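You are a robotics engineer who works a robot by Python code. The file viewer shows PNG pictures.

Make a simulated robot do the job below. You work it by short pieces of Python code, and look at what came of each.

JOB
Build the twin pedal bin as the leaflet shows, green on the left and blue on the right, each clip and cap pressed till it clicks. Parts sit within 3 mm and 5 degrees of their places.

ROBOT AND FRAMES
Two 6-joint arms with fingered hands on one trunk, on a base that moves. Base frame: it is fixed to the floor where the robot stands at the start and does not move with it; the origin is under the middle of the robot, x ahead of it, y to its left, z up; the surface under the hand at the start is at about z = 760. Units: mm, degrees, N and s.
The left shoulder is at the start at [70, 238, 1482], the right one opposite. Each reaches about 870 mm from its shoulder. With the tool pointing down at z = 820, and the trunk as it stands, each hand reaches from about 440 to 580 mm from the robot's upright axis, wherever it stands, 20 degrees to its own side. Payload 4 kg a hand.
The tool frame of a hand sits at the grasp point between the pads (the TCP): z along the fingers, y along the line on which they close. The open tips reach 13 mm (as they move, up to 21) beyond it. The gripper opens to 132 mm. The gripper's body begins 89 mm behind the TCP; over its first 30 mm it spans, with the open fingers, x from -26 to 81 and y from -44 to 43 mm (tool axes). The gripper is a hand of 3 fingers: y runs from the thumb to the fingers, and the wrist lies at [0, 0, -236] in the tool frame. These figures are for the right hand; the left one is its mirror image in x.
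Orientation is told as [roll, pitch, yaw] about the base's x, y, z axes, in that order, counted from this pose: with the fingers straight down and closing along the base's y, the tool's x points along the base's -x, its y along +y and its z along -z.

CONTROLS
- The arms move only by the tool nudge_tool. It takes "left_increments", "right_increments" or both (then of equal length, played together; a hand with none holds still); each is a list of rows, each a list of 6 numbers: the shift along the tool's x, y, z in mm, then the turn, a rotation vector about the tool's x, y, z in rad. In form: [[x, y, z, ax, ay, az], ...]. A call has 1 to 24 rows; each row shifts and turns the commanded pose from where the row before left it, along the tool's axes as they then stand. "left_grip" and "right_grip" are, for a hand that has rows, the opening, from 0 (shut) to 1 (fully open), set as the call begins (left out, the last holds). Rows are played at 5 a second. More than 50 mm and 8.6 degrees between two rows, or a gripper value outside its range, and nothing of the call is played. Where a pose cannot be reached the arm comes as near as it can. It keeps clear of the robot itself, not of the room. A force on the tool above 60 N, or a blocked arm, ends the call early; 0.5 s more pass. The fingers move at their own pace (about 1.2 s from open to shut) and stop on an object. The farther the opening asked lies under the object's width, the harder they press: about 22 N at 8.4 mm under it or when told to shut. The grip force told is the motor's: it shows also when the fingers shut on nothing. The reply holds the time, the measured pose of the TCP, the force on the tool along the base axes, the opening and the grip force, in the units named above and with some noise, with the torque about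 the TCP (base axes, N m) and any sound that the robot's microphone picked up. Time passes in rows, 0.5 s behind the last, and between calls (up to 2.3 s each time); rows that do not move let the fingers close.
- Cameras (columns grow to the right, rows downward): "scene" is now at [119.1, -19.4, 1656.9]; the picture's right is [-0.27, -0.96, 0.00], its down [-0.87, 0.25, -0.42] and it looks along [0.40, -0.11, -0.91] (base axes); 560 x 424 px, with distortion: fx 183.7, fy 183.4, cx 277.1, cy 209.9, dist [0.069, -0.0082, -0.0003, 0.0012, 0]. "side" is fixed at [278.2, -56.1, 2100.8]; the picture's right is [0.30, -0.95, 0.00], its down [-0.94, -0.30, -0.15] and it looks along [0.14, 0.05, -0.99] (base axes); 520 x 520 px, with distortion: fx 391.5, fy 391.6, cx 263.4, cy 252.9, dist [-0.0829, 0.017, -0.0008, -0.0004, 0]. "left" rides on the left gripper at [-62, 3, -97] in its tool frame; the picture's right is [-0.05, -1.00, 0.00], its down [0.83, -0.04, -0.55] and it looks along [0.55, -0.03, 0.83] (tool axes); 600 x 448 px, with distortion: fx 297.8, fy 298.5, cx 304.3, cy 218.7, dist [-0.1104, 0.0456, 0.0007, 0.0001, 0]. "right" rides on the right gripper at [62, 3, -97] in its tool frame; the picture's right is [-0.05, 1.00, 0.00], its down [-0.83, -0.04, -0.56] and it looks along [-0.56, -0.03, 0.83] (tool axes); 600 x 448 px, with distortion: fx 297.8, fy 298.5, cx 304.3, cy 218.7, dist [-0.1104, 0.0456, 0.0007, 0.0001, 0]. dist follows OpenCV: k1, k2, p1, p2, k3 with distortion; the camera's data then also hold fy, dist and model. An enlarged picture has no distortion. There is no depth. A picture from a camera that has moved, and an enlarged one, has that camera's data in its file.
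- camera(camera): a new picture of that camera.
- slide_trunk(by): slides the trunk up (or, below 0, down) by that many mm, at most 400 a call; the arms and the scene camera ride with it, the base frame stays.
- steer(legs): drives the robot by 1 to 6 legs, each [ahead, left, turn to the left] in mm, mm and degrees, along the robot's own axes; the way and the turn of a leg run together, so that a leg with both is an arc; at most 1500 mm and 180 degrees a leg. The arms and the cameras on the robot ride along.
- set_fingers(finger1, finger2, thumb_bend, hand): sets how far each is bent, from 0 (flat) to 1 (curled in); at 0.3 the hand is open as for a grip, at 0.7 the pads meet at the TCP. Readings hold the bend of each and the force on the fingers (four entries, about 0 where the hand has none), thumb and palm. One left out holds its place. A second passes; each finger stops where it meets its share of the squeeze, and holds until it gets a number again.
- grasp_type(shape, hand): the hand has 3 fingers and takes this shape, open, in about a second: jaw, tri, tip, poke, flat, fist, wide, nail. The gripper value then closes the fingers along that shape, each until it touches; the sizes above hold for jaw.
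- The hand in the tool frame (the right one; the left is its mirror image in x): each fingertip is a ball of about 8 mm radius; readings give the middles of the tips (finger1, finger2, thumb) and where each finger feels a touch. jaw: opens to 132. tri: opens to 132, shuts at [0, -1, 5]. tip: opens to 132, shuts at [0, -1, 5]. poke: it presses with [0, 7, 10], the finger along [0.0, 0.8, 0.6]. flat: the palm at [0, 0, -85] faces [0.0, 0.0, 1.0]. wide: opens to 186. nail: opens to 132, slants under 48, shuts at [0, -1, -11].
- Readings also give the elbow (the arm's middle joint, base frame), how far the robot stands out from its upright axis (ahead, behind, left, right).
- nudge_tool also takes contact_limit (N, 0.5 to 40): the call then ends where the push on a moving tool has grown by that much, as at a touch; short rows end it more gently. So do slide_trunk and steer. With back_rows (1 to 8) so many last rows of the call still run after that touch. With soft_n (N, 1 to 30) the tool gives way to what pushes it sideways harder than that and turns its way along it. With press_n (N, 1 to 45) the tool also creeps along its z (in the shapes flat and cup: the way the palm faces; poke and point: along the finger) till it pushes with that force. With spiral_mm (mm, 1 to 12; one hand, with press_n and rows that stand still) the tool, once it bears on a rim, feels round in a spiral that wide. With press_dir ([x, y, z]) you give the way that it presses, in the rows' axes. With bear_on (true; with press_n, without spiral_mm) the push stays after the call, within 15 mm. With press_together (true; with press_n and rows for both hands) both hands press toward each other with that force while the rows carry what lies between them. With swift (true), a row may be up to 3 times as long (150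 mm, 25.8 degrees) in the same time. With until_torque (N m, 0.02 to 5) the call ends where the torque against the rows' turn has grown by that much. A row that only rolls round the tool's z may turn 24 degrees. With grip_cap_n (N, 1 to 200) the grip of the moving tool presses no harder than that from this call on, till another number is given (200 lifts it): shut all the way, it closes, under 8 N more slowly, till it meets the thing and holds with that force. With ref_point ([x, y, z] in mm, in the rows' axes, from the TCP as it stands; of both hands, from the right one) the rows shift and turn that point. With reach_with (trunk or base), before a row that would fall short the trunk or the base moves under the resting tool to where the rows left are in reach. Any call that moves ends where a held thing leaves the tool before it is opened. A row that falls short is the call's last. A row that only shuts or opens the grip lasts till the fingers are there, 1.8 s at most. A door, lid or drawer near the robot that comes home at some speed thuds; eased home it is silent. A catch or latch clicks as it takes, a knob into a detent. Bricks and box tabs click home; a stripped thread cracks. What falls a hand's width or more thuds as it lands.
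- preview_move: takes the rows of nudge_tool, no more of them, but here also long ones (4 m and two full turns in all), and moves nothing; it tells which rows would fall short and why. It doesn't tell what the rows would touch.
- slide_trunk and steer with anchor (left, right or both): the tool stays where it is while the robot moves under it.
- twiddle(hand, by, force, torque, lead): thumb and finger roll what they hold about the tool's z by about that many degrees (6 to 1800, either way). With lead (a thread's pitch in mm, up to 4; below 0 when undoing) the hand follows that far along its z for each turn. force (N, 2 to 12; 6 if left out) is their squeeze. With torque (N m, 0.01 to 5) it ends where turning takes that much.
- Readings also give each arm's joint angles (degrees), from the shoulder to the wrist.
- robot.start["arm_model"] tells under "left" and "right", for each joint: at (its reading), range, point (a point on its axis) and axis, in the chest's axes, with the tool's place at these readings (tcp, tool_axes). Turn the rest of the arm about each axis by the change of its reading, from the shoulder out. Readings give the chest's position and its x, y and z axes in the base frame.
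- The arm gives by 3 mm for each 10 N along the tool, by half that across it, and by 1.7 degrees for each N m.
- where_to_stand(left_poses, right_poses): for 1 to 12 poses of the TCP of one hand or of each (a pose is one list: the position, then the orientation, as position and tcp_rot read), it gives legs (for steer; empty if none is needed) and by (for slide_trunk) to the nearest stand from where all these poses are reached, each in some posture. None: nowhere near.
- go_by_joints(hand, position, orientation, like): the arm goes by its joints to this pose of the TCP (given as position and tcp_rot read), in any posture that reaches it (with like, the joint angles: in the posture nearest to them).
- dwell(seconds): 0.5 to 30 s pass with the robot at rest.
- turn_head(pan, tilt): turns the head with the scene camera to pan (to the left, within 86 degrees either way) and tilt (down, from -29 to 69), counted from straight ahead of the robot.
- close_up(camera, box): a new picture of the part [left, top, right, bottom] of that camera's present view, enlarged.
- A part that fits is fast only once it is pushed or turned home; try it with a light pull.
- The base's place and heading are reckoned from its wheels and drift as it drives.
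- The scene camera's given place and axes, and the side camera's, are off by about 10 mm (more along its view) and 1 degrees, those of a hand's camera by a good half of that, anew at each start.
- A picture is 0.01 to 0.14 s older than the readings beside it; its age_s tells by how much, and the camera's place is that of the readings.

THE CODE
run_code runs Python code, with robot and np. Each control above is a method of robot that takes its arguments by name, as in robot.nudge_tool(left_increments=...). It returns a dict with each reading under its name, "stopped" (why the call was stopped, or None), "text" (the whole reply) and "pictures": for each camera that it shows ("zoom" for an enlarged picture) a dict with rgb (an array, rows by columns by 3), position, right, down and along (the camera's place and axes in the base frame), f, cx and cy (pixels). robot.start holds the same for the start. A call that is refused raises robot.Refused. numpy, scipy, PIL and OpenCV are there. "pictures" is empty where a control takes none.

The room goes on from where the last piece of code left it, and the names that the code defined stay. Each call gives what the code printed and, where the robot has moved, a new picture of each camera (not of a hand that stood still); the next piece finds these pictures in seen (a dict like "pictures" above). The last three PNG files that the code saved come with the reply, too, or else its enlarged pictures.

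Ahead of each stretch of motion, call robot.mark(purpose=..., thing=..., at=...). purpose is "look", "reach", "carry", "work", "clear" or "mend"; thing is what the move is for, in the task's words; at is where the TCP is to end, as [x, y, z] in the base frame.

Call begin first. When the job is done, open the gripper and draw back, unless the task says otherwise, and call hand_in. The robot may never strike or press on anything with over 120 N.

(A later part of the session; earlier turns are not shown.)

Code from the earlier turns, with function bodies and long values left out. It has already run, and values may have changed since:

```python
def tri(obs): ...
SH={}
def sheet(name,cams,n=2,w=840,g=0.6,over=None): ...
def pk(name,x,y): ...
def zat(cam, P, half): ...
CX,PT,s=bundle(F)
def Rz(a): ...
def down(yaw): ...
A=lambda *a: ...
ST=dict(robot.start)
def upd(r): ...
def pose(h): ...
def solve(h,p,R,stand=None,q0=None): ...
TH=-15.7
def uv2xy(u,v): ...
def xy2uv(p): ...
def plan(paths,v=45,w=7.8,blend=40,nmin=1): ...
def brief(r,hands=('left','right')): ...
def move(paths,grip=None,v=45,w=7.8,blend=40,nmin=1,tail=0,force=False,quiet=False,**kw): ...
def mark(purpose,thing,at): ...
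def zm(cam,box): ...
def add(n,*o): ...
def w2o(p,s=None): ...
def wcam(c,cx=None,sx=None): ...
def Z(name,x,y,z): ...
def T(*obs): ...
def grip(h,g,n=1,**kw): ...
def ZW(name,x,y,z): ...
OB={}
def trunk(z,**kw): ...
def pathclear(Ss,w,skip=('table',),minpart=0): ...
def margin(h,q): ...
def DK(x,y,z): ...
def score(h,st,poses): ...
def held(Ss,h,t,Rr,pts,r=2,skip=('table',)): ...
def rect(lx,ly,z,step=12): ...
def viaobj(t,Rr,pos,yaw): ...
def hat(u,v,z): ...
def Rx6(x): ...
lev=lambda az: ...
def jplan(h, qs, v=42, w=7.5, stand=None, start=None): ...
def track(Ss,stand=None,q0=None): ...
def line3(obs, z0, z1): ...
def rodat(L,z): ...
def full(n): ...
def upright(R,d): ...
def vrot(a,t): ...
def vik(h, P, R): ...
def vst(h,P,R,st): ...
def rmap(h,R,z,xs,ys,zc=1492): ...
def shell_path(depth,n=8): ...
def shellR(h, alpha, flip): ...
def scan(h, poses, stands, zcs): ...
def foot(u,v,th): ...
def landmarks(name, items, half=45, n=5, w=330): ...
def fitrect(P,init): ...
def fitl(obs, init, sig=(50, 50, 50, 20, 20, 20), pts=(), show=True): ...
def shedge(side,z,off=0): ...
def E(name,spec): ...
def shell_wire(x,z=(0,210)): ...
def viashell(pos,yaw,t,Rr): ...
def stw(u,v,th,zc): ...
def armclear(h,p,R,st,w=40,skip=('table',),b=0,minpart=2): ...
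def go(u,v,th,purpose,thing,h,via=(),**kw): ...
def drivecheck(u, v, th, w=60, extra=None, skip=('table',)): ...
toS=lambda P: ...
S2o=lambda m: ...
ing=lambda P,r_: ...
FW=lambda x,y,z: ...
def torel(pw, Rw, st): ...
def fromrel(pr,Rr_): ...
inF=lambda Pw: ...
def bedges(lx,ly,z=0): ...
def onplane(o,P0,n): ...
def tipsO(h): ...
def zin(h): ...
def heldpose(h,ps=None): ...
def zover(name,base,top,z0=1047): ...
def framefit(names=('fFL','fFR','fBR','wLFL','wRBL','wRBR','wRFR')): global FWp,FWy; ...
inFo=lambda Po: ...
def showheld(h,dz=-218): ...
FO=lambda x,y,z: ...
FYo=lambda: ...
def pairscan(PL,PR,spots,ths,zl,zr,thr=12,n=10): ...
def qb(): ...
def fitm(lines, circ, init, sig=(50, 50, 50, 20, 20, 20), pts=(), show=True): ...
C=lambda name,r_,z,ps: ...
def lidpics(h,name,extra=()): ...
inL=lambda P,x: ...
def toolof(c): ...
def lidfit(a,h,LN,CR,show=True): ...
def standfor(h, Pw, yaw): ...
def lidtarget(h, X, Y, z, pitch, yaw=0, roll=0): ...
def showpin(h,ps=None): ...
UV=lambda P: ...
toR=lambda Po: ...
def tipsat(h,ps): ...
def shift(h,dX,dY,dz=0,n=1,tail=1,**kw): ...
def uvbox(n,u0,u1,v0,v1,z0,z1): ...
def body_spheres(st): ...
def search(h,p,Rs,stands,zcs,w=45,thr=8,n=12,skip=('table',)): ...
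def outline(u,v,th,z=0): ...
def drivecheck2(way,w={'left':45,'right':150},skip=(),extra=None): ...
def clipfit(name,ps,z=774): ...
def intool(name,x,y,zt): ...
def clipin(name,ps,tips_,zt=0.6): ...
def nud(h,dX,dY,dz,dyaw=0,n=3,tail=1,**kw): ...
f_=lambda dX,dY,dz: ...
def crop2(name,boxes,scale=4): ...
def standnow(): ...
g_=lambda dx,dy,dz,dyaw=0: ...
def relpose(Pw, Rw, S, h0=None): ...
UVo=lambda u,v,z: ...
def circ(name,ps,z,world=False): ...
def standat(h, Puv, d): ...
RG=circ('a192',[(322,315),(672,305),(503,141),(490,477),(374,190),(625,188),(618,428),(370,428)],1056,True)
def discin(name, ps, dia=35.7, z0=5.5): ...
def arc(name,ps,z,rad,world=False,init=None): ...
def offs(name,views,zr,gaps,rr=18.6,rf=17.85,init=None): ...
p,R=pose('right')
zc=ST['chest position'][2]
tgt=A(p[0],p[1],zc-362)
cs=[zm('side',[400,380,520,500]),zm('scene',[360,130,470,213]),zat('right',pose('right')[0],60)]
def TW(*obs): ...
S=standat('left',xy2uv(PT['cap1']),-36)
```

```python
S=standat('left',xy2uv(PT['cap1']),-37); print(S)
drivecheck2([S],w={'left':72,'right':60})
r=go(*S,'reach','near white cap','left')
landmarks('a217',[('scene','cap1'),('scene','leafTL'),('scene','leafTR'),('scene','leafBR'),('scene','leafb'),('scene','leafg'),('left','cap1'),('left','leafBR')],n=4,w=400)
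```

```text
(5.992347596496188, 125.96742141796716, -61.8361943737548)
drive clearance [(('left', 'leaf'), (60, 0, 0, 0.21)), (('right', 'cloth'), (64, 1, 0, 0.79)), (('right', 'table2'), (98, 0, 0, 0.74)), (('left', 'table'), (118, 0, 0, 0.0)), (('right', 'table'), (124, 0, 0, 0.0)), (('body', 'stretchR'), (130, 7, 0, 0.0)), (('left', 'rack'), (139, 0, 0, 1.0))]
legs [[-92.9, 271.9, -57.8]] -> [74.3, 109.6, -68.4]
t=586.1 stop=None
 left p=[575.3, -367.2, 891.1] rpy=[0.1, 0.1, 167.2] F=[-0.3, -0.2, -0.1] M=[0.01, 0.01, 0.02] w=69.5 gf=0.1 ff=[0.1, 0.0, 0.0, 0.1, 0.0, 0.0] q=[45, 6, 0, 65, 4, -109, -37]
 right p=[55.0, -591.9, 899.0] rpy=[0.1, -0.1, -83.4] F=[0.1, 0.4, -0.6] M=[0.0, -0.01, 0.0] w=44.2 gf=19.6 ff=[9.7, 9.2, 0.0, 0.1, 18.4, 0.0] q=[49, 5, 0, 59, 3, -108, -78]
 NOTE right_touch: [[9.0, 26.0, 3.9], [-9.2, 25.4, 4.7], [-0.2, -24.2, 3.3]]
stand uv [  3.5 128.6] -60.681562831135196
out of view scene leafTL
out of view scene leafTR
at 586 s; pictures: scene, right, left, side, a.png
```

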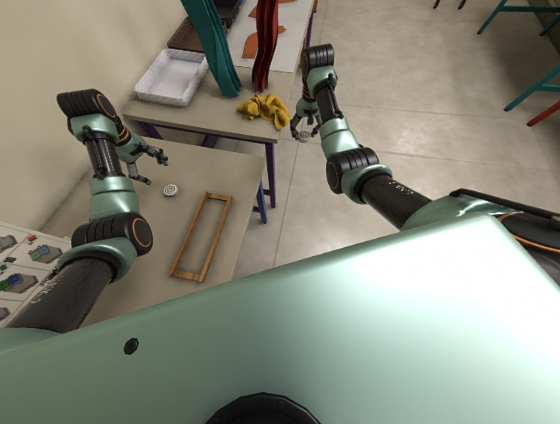

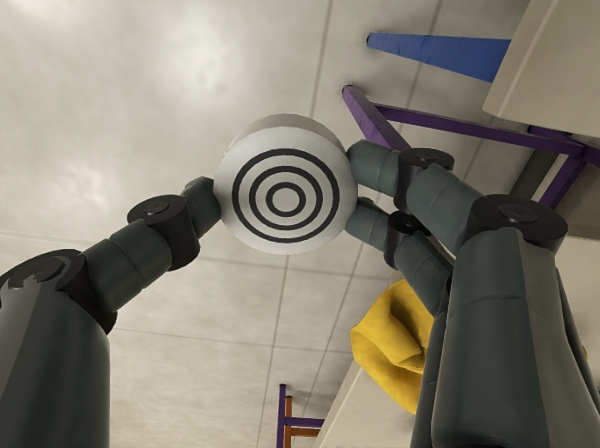

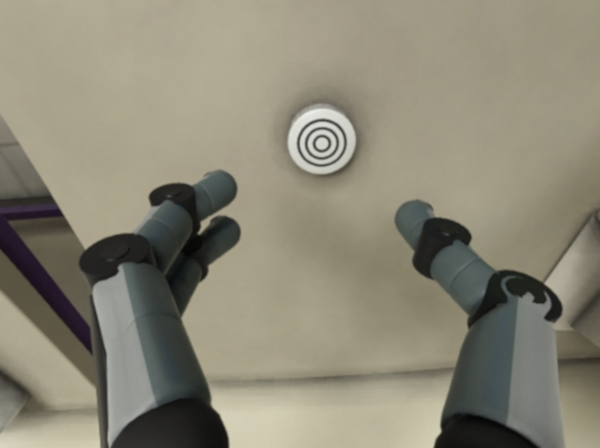

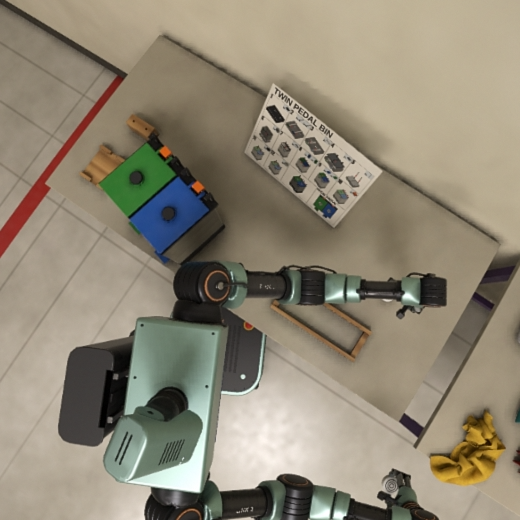

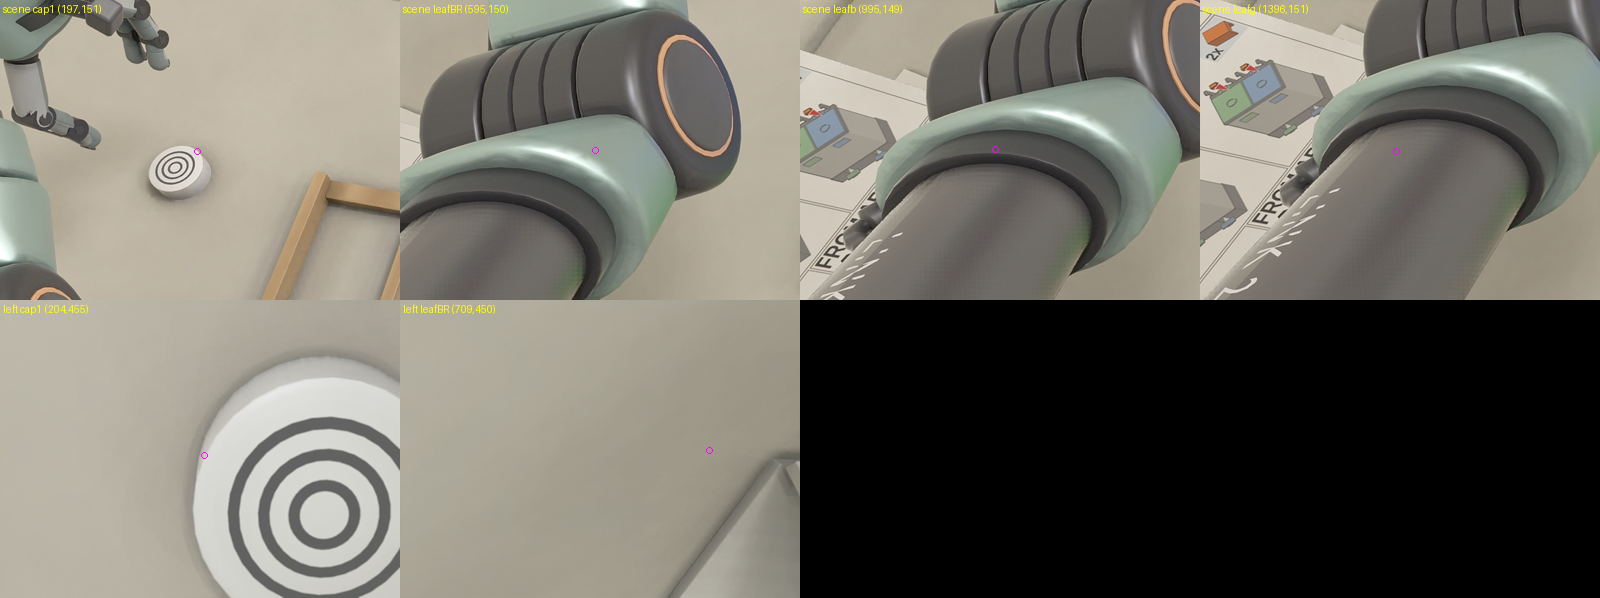

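```python
add('cap1',('a217',175,167.5),('a217',324,514.5)); add('leafBR',('a217',777,460))
qb(); print(standnow())
print(T(('a217',175,167.5),('a217',324,514.5))); c1=Z('a217',324,514.5,777.5); print(c1,Z('a217',175,167.5,777.5),pose('left')[0],ST['chest position'])
R=down(167.2); q=np.array(ST['left_joint angles'])
for z in (800,790,778):
    q,e=solve('left',A(c1[0],c1[1],z),R,None,q); print(z,z-ST['chest position'][2],round(e,1),round(margin('left',q),1),np.round(q))
```

```text
stand 23 [-42.3   5.1  -9.3] rms 0.91 pose noise max [0.4 0.5 0.9 0.1 0.1 0.1]
 outlier ('leafBR', ('a142', 139, 516)) [1.8 3.4]
 outlier ('fFL', ('a142', 168, 199)) [-4.9  1.6]
 outlier ('fBR', ('a193', 1022, 146)) [-1.7 -3.5]
(np.float64(-0.20151853098582376), np.float64(119.10218012249929), np.float64(-62.00949346121685))
(array([ 583.5, -359.4,  778.5]), [0.1749567676947731, 0.17495676769485066])
[ 584.  -359.3  777.5] [ 584.  -360.   777.5] [ 575.3 -367.2  891.1] [79.5, 106.1, 1257.8]
800 -457.79999999999995 0.0 20.9 [ 43.   6.   0.  51.   4. -94. -65.]
790 -467.79999999999995 0.0 22.2 [ 43.   6.   0.  49.   4. -92. -66.]
778 -479.79999999999995 0.0 22.2 [ 43.   6.   0.  46.   4. -90. -66.]
at 586 s; pictures: none, as the robot has not moved
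```

```python
c1=A(583.7,-359.4,777.5); R=down(167.2)
mark('reach','near white cap',c1)
r=move({'left':[(A(c1[0],c1[1],840),R),(A(c1[0],c1[1],795),R)]},grip={'left':73/186},v=28,tail=1)
cs=[zat('left',c1,60),zat('scene',c1,60)]
sheet('a',cs,2,840,0.8);SH['a218']=SH['a']
```

```text
t=587.6 stop=None
 left p=[580.4, -355.7, 794.0] rpy=[0.0, 0.1, 167.2] F=[0.1, 0.1, -0.6] M=[-0.01, -0.03, 0.01] w=71.7 gf=0.0 ff=[0.0, 0.0, 0.0, 0.1, 0.0, 0.1] q=[40, 6, 0, 55, 5, -95, -38]
 NOTE right_touch: [[9.4, 25.6, 3.6], [-8.9, 25.1, 3.8], [0.1, -23.4, 2.7]] | left joints allow a turn about the tool's z of: [130.0, -210.0]
at 588 s; pictures: scene, left, side, a.png
```

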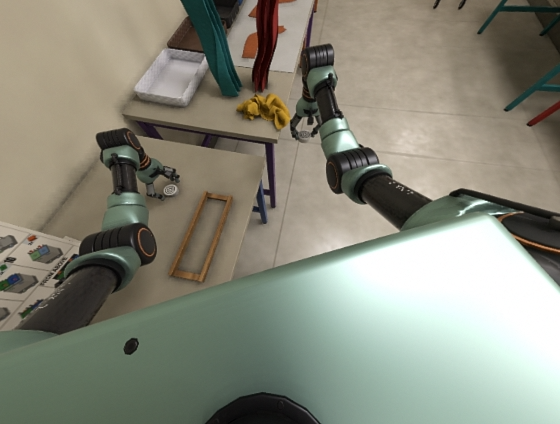

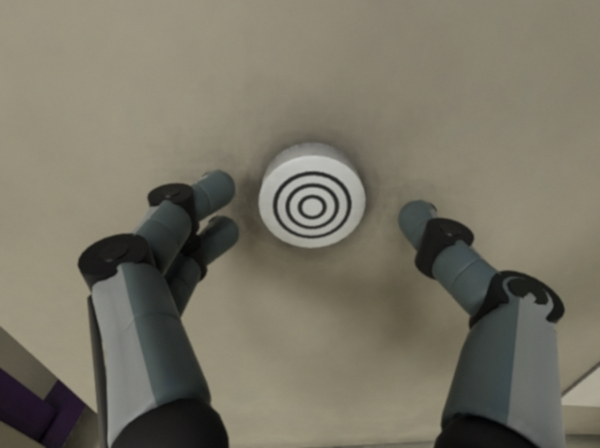

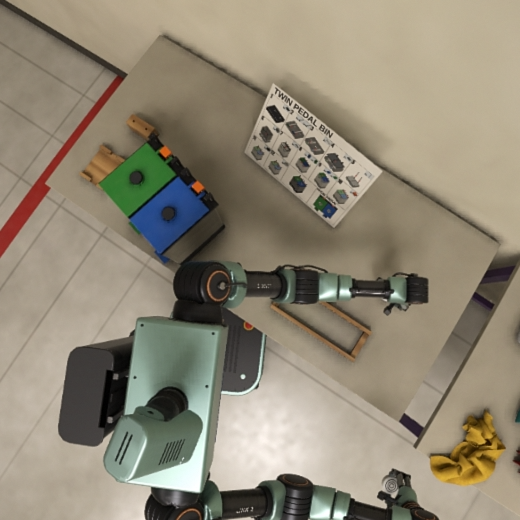

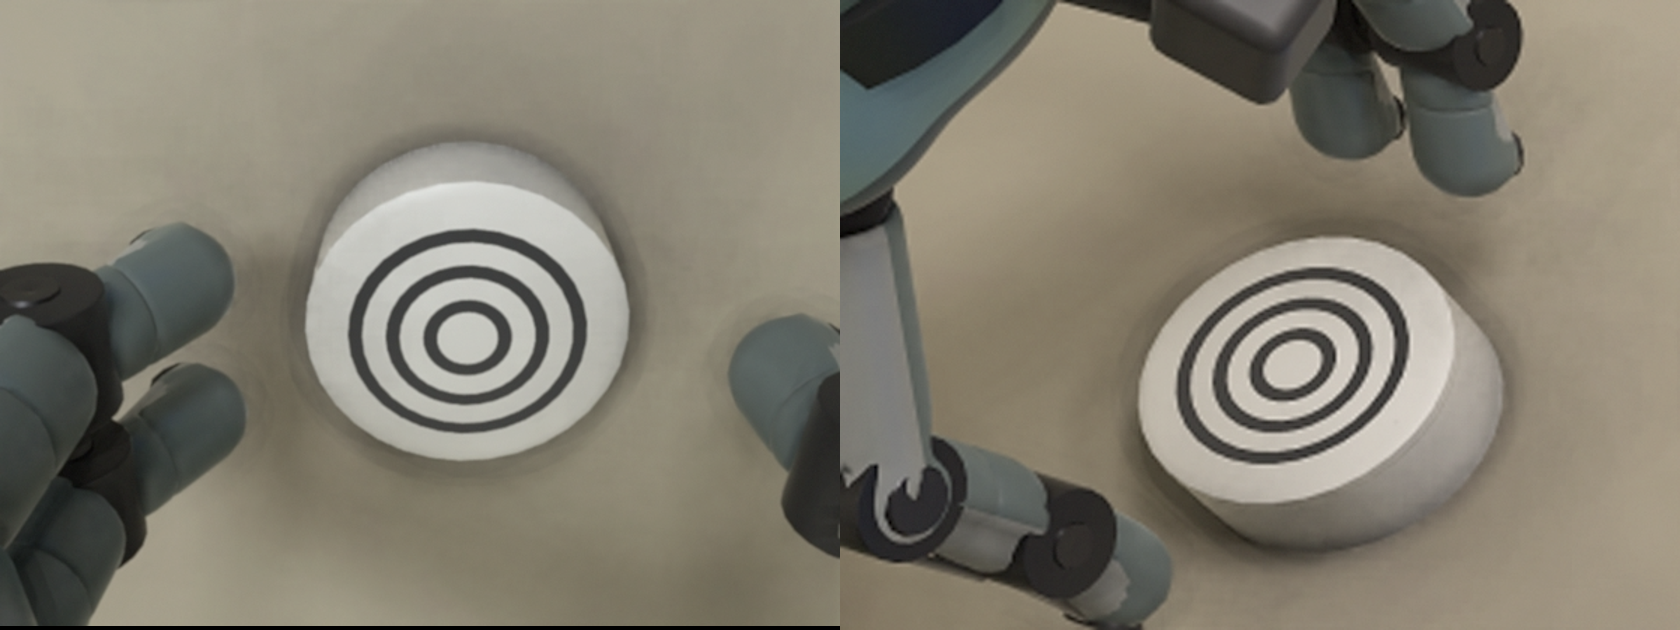

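```python
print(T(('a218',467.5,338),('a218',1293,365)))
print(Z('a218',467.5,338,777.7),Z('a218',1293,365,777.7),pose('left')[0])
circ('a218',[(306,325),(335,243),(400,194),(470,182),(550,202),(610,260),(629,325),(598,405),(530,450),(465,460),(390,443),(330,392)],777.7)
```

```text
(array([ 581.1, -357.7,  781.7]), [0.16872372909861763, 0.16872372909865194])
[ 583.8 -357.9  777.7] [ 583.8 -359.8  777.7] [ 580.4 -355.7  794. ]
circle [ 583.3 -357.8] dia 52.0 res [ 0.1  0.2  0.4  0.1 -0.2 -0.6 -0.1  0.4  0.3 -0.  -0.2 -0.4]
at 588 s; pictures: none, as the robot has not moved
```

```python
c1=A(583.6,-358.3,777.3); p,R=pose('left')
r=move({'left':[(A(c1[0]-0.5,c1[1]+0.4,787),R)]},v=6,nmin=3,tail=1)
r=upd(robot.slide_trunk(by=float(777.3-pose('left')[0][2]),contact_limit=4)); brief(r,['left'])
cs=[zat('left',c1,60),zat('scene',c1,60)]
sheet('a',cs,2,840,0.8);SH['a219']=SH['a']
```

```text
t=588.6 stop=None
 left p=[584.3, -357.0, 788.4] rpy=[0.0, 0.1, 167.2] F=[-0.2, -0.3, -0.1] M=[0.0, -0.03, 0.01] w=71.7 gf=0.0 ff=[0.1, 0.0, 0.0, 0.0, 0.1, 0.1] q=[41, 6, 0, 53, 5, -94, -38]
 NOTE right_touch: [[8.6, 26.2, 4.0], [-9.0, 24.8, 4.3], [-0.3, -24.1, 2.4]] | left joints allow a turn about the tool's z of: [130.0, -210.0]
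t=590.0 stop=None
 left p=[584.0, -358.1, 777.5] rpy=[0.0, 0.1, 167.2] F=[0.3, 0.9, -0.2] M=[-0.02, -0.02, 0.01] w=71.7 gf=0.0 ff=[0.0, 0.0, 0.0, 0.0, 0.0, 0.0] q=[41, 6, 0, 53, 5, -94, -38]
 NOTE right_touch: [[8.9, 26.4, 4.8], [-8.7, 25.1, 3.6], [0.8, -24.2, 3.4]]
at 590 s; pictures: scene, right, left, side, a.png
```

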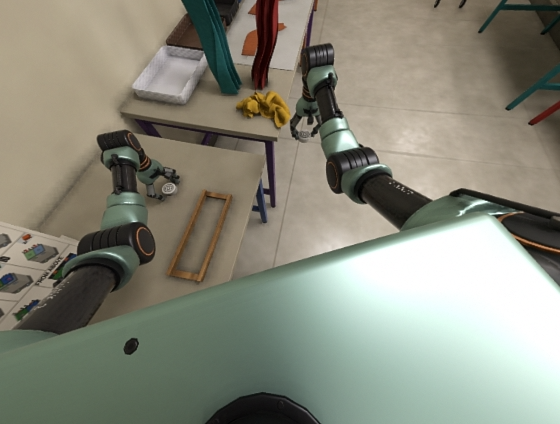

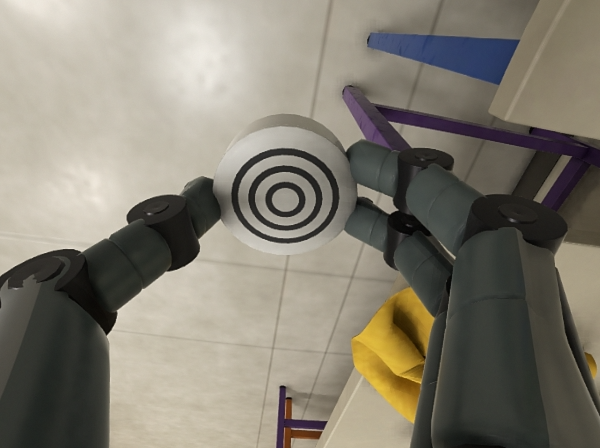

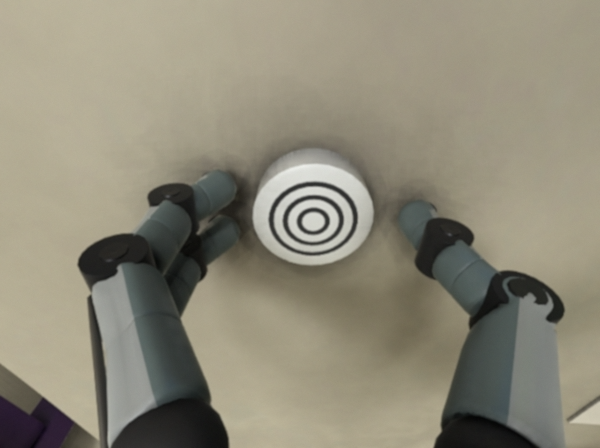

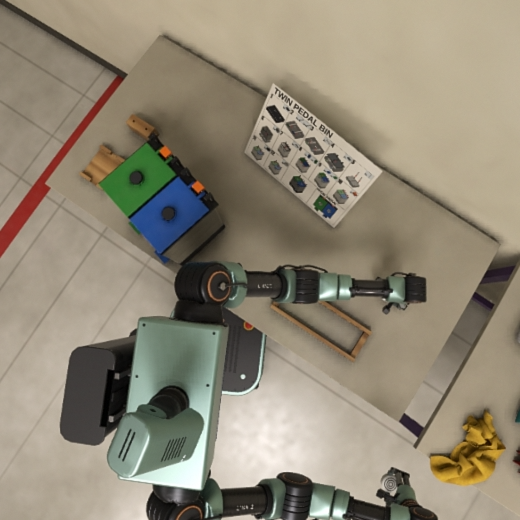

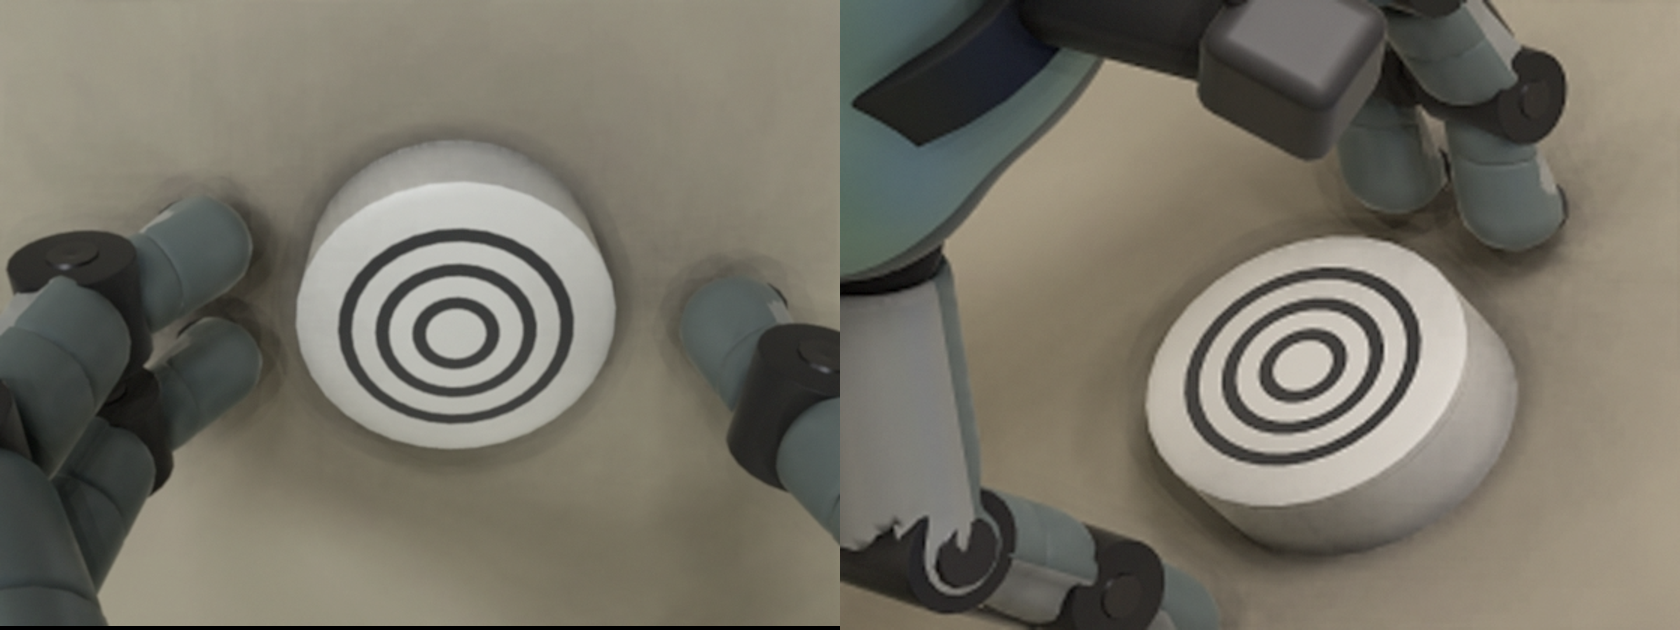

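```python
r=grip('left',0,2,grip_cap_n=20)
cs=[zat('left',c1,60),zat('scene',c1,60)]
sheet('a',cs,2,840,0.8);SH['a220']=SH['a']
```

```text
t=591.6 stop=None
 left p=[584.1, -358.0, 777.3] rpy=[0.0, 0.1, 167.2] F=[-0.3, 0.5, -0.2] M=[-0.05, -0.02, -0.01] w=44.7 gf=19.9 ff=[8.9, 8.9, 0.0, 0.0, 17.6, 0.0] q=[41, 6, 0, 53, 5, -94, -38]
 NOTE left_mean force: [0.16, 0.04, 0.08] | left_touch: [[-10.1, 25.8, 4.3], [10.0, 25.9, 5.4], [1.2, -23.4, 3.1]] | right_mean force: [0.08, -0.1, -0.21] | right_touch: [[9.2, 25.9, 3.3], [-9.0, 24.5, 4.2], [-0.1, -23.4, 3.7]] | left joints allow a turn about the tool's z of: [130.0, -210.0]
  tips [[-12.3, 31.6, 4.5], [11.5, 30.8, 5.1], [-0.6, -30.5, 3.7]] bend [0.56, 0.56, 0.57]
at 592 s; pictures: scene, left, side, a.png
```

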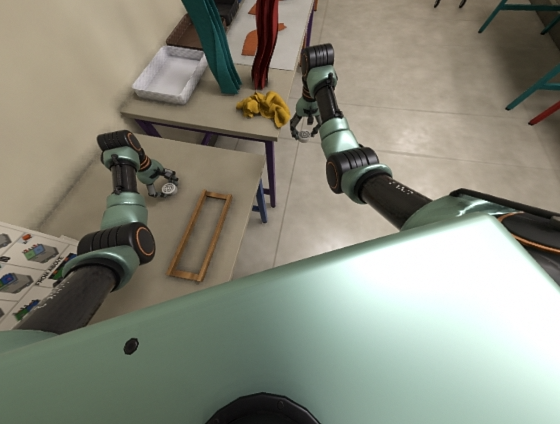

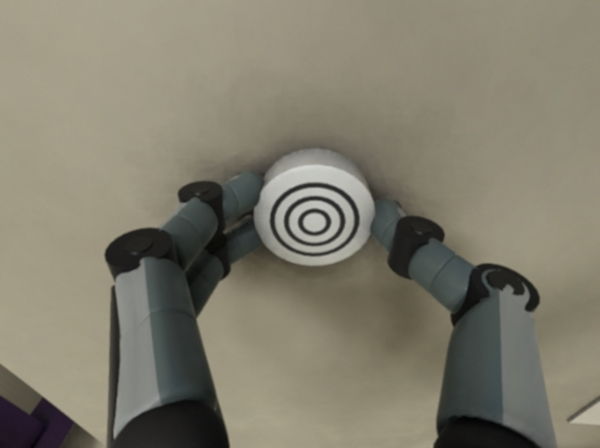

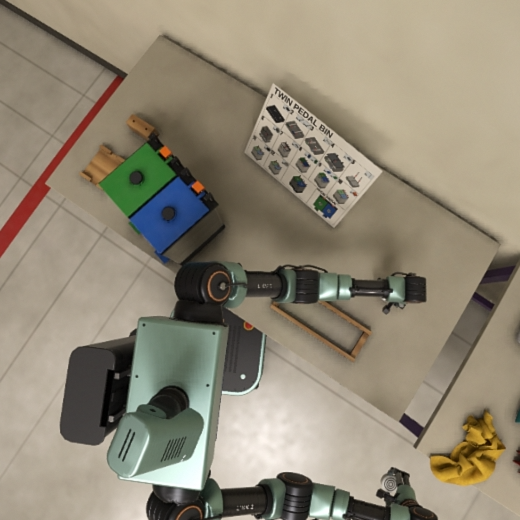

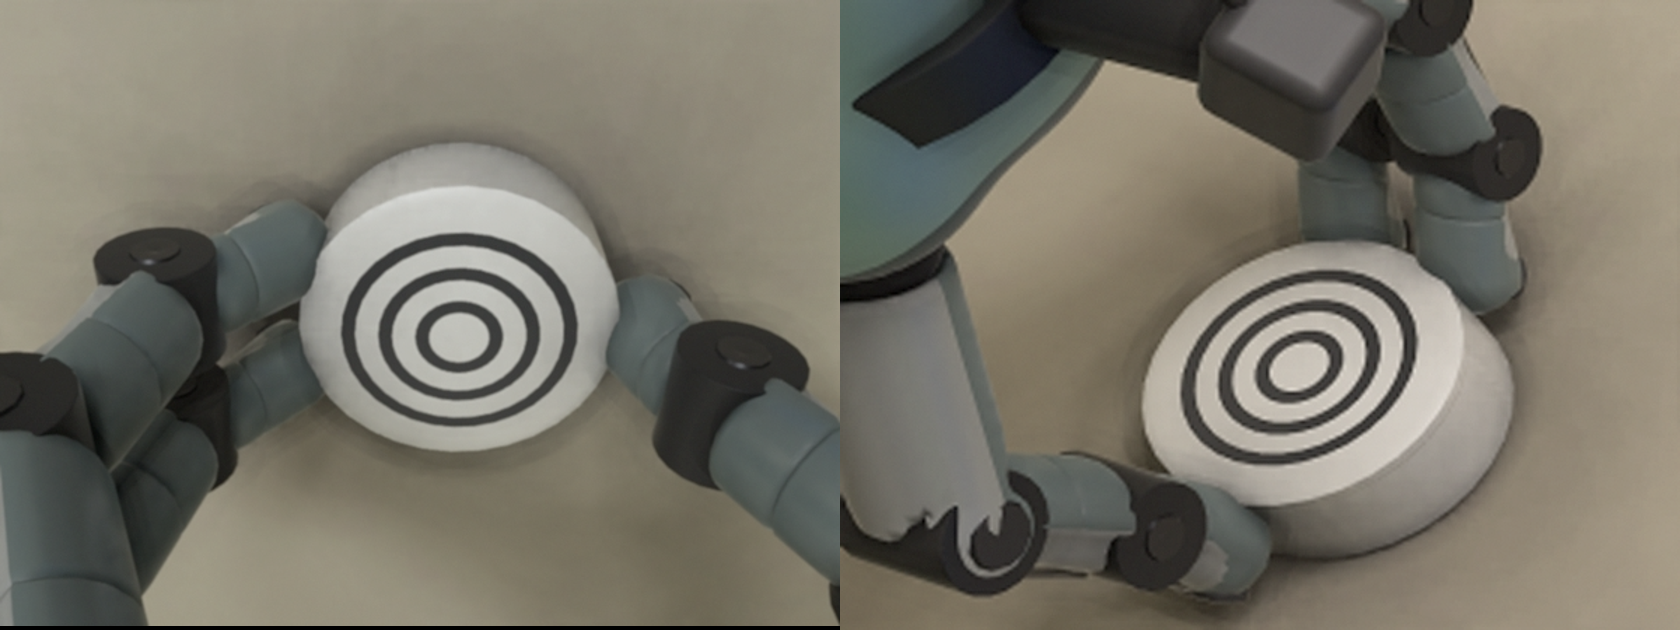

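```python
p,R=pose('left'); zc=ST['chest position'][2]
tgt=A(p[0],p[1],zc-364)
mark('carry','near white cap to the green lid',A(p[0],p[1],1133))
r=move({'left':[(p+A(0,0,12),R),(tgt,R)]},v=28)
trunk(1497)
print(pose('left')[0],pose('right')[0])
S=standat('left',xy2uv(RG),50); print(S)
drivecheck2([S],w={'left':60,'right':60})
drivecheck2([(-95,60,-20),S],w={'left':60,'right':60})
```

```text
t=593.4 stop=None
 left p=[582.2, -357.2, 879.9] rpy=[0.1, 0.2, 167.2] F=[1.0, -0.4, -0.2] M=[0.0, -0.01, 0.02] w=44.7 gf=19.3 ff=[9.9, 10.0, 0.0, 0.0, 19.3, 0.0] q=[44, 7, 0, 67, 6, -110, -38]
 NOTE left_touch: [[-10.0, 24.6, 3.3], [9.8, 26.1, 4.9], [0.5, -23.5, 3.1]] | right_touch: [[9.0, 26.0, 3.8], [-9.0, 25.2, 4.5], [-0.5, -24.2, 3.0]] | left joints allow a turn about the tool's z of: [130.0, -210.0]
chest [79.5, 106.2, 1493.5] None
[ 583.3 -357.  1126.9] [  54.  -592.7 1135. ]
(-64.77747595059083, -1.6351997519468568, 24.11146652143816)
drive clearance [(('left', 'post1'), (20, 0, 0, 0.84)), (('left', 'post2'), (21, 0, 0, 0.89)), (('left', 'bin'), (57, 0, 0, 0.84)), (('left', 'post0'), (73, 0, 0, 1.0)), (('left', 'post3'), (99, 0, 0, 0.68)), (('body', 'table'), (160, 8, 0, 0.0)), (('right', 'leaf'), (161, 0, 0, 0.95))]
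drive clearance [(('left', 'post2'), (19, 0, 1, 0.79)), (('left', 'post1'), (19, 0, 1, 0.84)), (('left', 'bin'), (57, 0, 1, 0.63)), (('left', 'post3'), (71, 0, 1, 0.42)), (('left', 'post0'), (73, 0, 1, 1.0)), (('body', 'table'), (160, 8, 0, 0.0)), (('right', 'leaf'), (164, 0, 1, 0.89))]
at 597 s; pictures: scene, right, left, side
```

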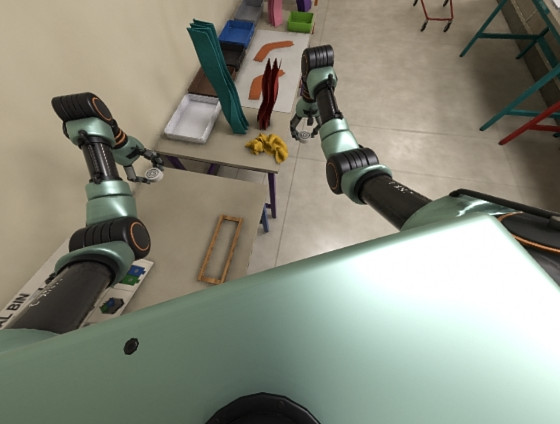

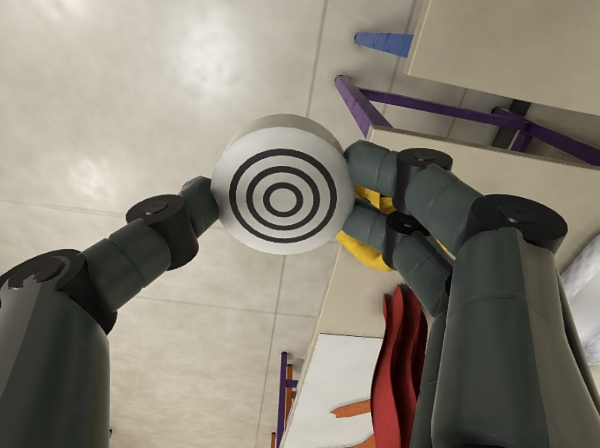

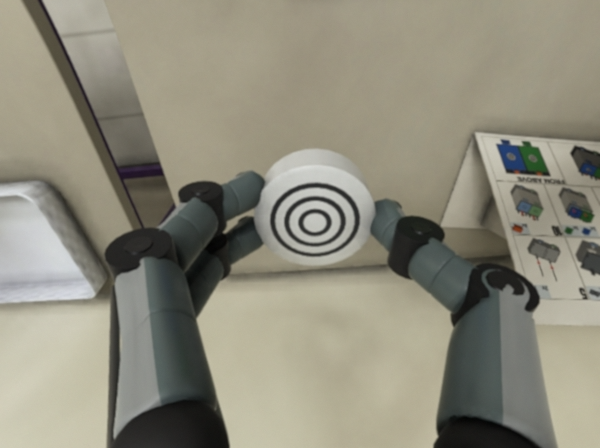

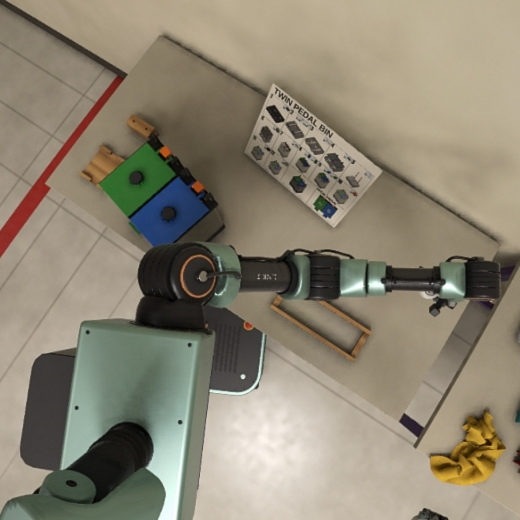

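```python
r=go(*S,'carry','near white cap to the green lid','left')
landmarks('a221',[('scene','fFL'),('scene','fFR'),('scene','fBR'),('scene','leafTL'),('scene','leafTR'),('scene','leafBR'),('scene','leafb'),('scene','leafg'),('left','fFL'),('left','fFR'),('left','fBR'),('right','leafBR')],n=4,w=400)
```

```text
legs [[-24.1, -148.8, 86.1]] -> [-2.4, -6.3, 14.7]
t=600.8 stop=None
 left p=[523.9, 439.7, 1126.6] rpy=[0.0, 0.0, -109.9] F=[-0.4, 1.2, -0.4] M=[0.02, 0.01, 0.01] w=44.7 gf=20.1 ff=[9.0, 9.6, 0.1, 0.1, 18.3, 0.1] q=[43, 7, 0, 67, 6, -110, -38]
 right p=[691.1, -113.5, 1134.6] rpy=[0.0, 0.1, -0.6] F=[-0.7, -0.4, -0.4] M=[0.02, 0.03, 0.04] w=44.0 gf=19.7 ff=[9.0, 9.1, 0.0, 0.0, 17.7, 0.1] q=[49, 5, 0, 59, 3, -108, -78]
 NOTE left_touch: [[-9.6, 24.8, 4.3], [10.4, 26.0, 5.1], [0.5, -24.6, 2.8]] | right_touch: [[9.1, 25.3, 4.5], [-9.3, 23.4, 4.1], [0.5, -25.3, 3.2]]
stand uv [-63.5  -4.6] 21.090506538783146
out of view left fFR
out of view left fBR
at 601 s; pictures: scene, right, left, side, a.png
```

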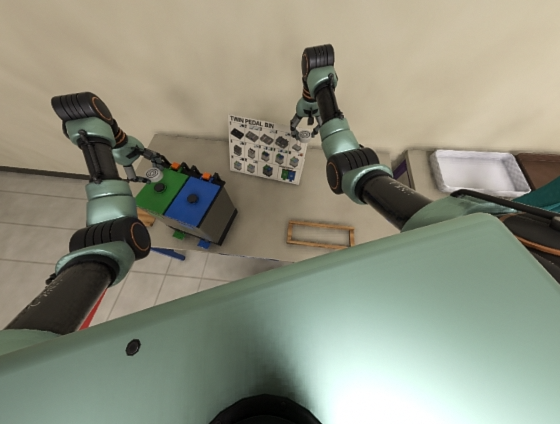

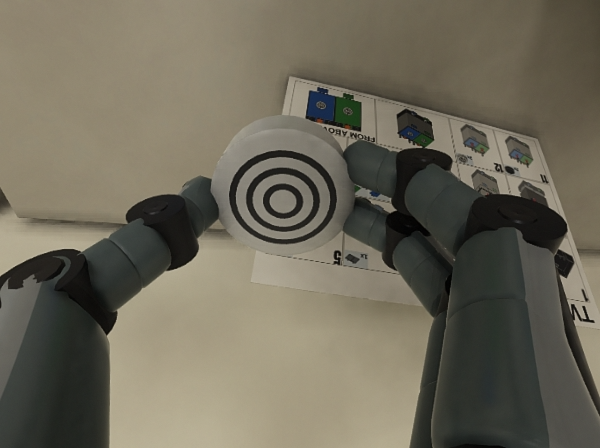

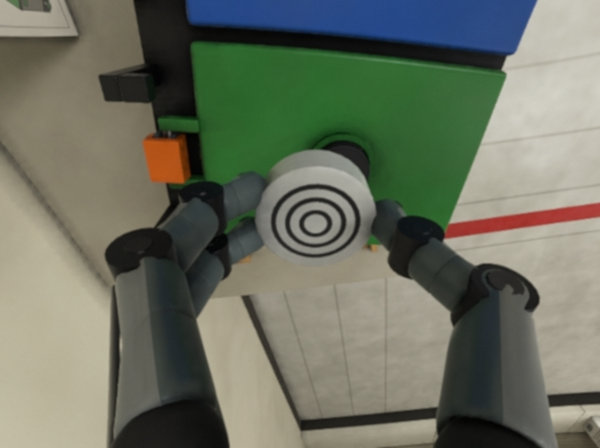

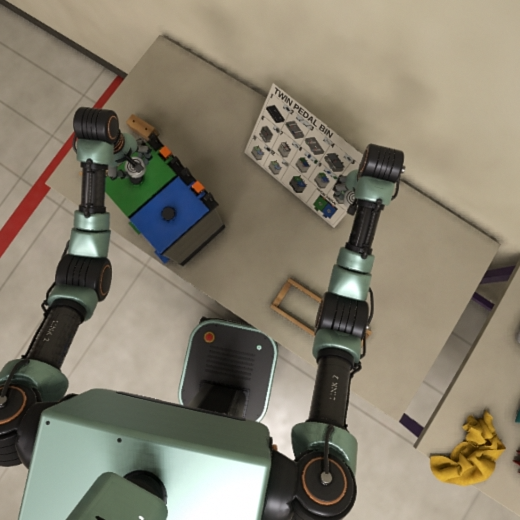

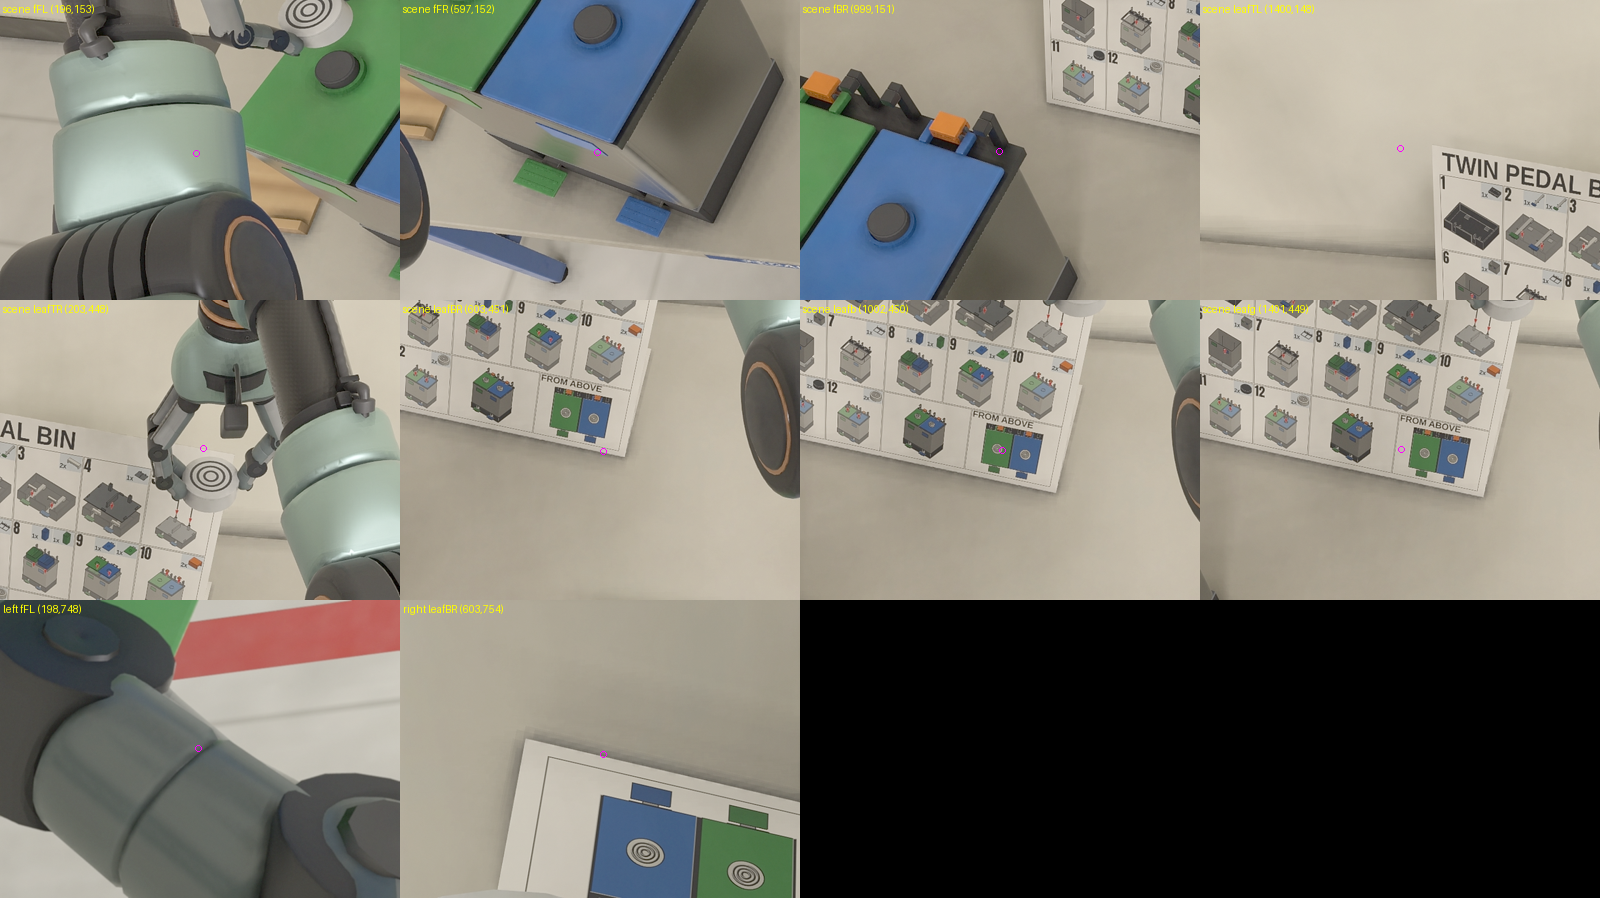

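```python
add('fFR',('a221',621,146)); add('fBR',('a221',1027,154)); add('leafTL',('a221',1433,146)); add('leafBR',('a221',625,457),('a221',526,739)); add('leafb',('a221',1025,455),('a221',645,853)); add('leafg',('a221',1424.5,453),('a221',745,875))
qb(); framefit(); print(standnow())
rg=w2o(np.r_[RG[:2],1056.5]); print(rg,pose('left')[0])
cs=[zat('left',rg+A(0,0,10),70),zat('scene',rg+A(0,0,35),60)]
sheet('a',cs,2,840,0.7);SH['a222']=SH['a']
```

```text
stand 24 [-54.7  26.7  -7.6] rms 0.92 pose noise max [0.4 0.5 0.9 0.1 0.1 0.1]
 outlier ('leafBR', ('a142', 139, 516)) [1.9 3.4]
 outlier ('fFL', ('a142', 168, 199)) [-4.9  1.6]
 outlier ('fBR', ('a193', 1022, 146)) [-1.5 -3. ]
 outlier ('fBR', ('a221', 1027, 154)) [-1.7 -7. ]
frame [ 482.   339.3 1043.8] -28.80587956375448 res [-0.  -0.6 -0.1  0.2  0.1  0.7  0.5 -0.  -0.7  0.2 -0.2  0.1  0.5 -0.5] z [1043.2 1043.3 1043.7 1044.3 1043.9 1043.9 1044.5]
(np.float64(-60.463354382251225), np.float64(4.153428206922921), np.float64(22.836271005848857))
[ 506.8  449.4 1056.5] [ 523.9  439.7 1126.6]
at 601 s; pictures: a.png
```

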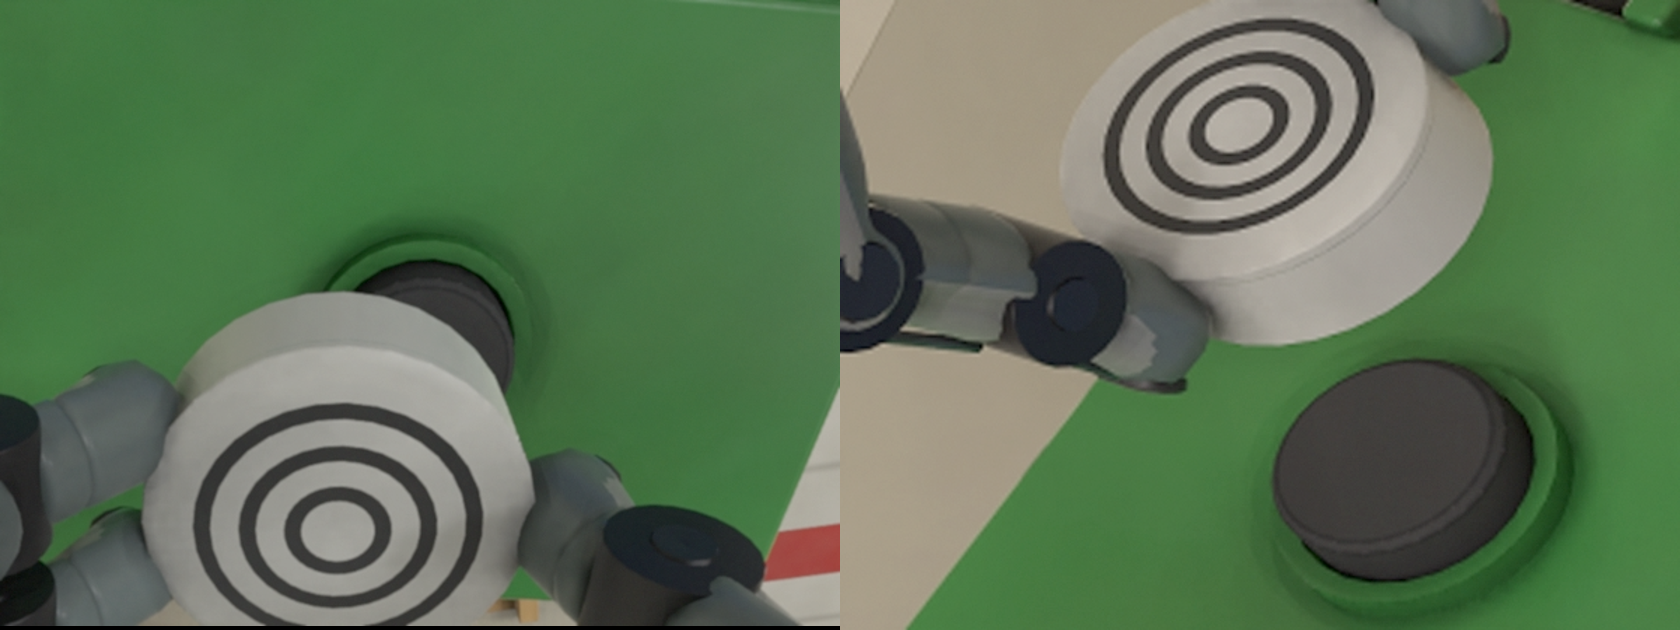

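```python
ring_s=[(1330,585),(1390,597),(1460,578),(1520,530),(1555,470),(1545,405),(1500,368)]
ring_l=[(333,288),(365,256),(420,241),(470,252),(510,285),(528,330)]
for z in (1054,1056.5,1059):
    print(z,arc('a222',ring_s,z,22.2,False,rg),arc('a222',ring_l,z,22.2,False,rg))
circ('a222',ring_s,1056.5)
p,R=pose('left')
P,e=T(('a222',1239,125),('a222',338,530)); print('cap top',P,e,R.T@(P-p))
print(Z('a222',1239,125,p[2]+0.3),Z('a222',338,530,p[2]+0.3))
bot_s=[(1215,333),(1275,345),(1340,335),(1410,298),(1465,235),(1492,160)]
bot_l=[(178,380),(230,327),(290,300),(345,292),(410,303),(465,342),(497,385)]
for g in (15,17,19):
    print(g,arc('a222',bot_s,p[2]-g,26,False,p),arc('a222',bot_l,p[2]-g,26,False,p))
circ('a222',bot_s,p[2]-17.3);circ('a222',bot_l,p[2]-17.3)
top_l=[(143,510),(175,418),(250,362),(340,345),(430,362),(500,420),(532,500),(510,575),(460,615),(200,605)]
circ('a222',top_l,p[2]+0.3)
top_s=[(1062,165),(1085,85),(1150,22),(1395,25),(1424,90),(1405,165),(1340,232),(1240,278),(1160,275)]
circ('a222',top_s,p[2]+0.3)
```

```text
1054 (array([511.7, 454.3]), np.float64(0.6650708512616816)) (array([509.4, 454. ]), np.float64(0.42587330461894624))
1056.5 (array([510.2, 452.6]), np.float64(0.7480249659053477)) (array([509.6, 453.1]), np.float64(0.5606131596070618))
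1059 (array([508.6, 450.9]), np.float64(0.8303980216194553)) (array([509.8, 452.3]), np.float64(0.6899130699626035))
circle [509.9 452. ] dia 43.4 res [-0.3  0.3  0.2 -0.3  0.1 -0.1  0.1]
cap top [ 525.8  441.2 1127.8] [0.35538687559571464, 0.35538687559589655] [ 2.3  0.2 -1.2]
[ 526.3  441.4 1126.9] [ 525.9  442.2 1126.9]
15 (array([524.4, 439.2]), np.float64(0.7496444862088083)) (array([525.3, 440.6]), np.float64(0.3932659056719636))
17 (array([525.8, 440.6]), np.float64(0.715843270261658)) (array([525.3, 441.3]), np.float64(0.33909114024077525))
19 (array([527.1, 442.1]), np.float64(0.6817023264096278)) (array([525.4, 442. ]), np.float64(0.31166906307080566))
circle [525. 440.] dia 50.0 res [-0.3  0.2  0.4  0.  -0.6  0.4]
circle [525.4 441.4] dia 52.0 res [ 0.1 -0.2 -0.2  0.1  0.3 -0.2 -0. ]
circle [525.3 440.2] dia 50.7 res [ 0.8  0.4  0.  -0.4 -0.3 -0.5  0.5  0.9 -0.6 -0.8]
circle [525.6 440.9] dia 52.3 res [-0.9  0.3  0.8 -0.6 -0.3  0.3  0.2  0.6 -0.5]
at 601 s; pictures: none, as the robot has not moved
```

```python
rg=A(509.7,452.7,1056.8); R=down(-109.9)
tg=A(508.0,451.4,1085)
mark('carry','near white cap onto the green ring',A(tg[0],tg[1],1070))
W={'left':[(A(tg[0],tg[1],1105),R),(tg,R)]}
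pathclear(plan(W,v=12,blend=15),{'left':50},skip=('table','bin'))
r=move(W,v=12,blend=15,tail=1)
cs=[zat('left',rg+A(0,0,8),45),zat('scene',rg+A(0,0,10),50)]
sheet('a',cs,2,840,0.7);SH['a223']=SH['a']
```

```text
left clearance [('post1', (56, 1, 0)), ('post0', (64, 0, 0)), ('post2', (74, 1, 0))]
t=602.3 stop=None
 left p=[505.5, 442.6, 1085.3] rpy=[0.0, 0.0, -110.0] F=[-0.2, -0.1, 0.3] M=[0.01, -0.02, -0.03] w=44.7 gf=19.8 ff=[9.1, 9.6, 0.0, 0.1, 18.3, 0.1] q=[38, 8, 0, 69, 7, -106, -38]
 NOTE left_touch: [[-10.6, 24.9, 3.7], [10.4, 26.6, 5.5], [1.4, -24.9, 1.7]] | right_touch: [[8.8, 24.9, 4.1], [-9.0, 24.2, 3.4], [-1.0, -25.7, 2.9]] | left joints allow a turn about the tool's z of: [130.0, -210.0]
at 602 s; pictures: scene, left, side, a.png
```

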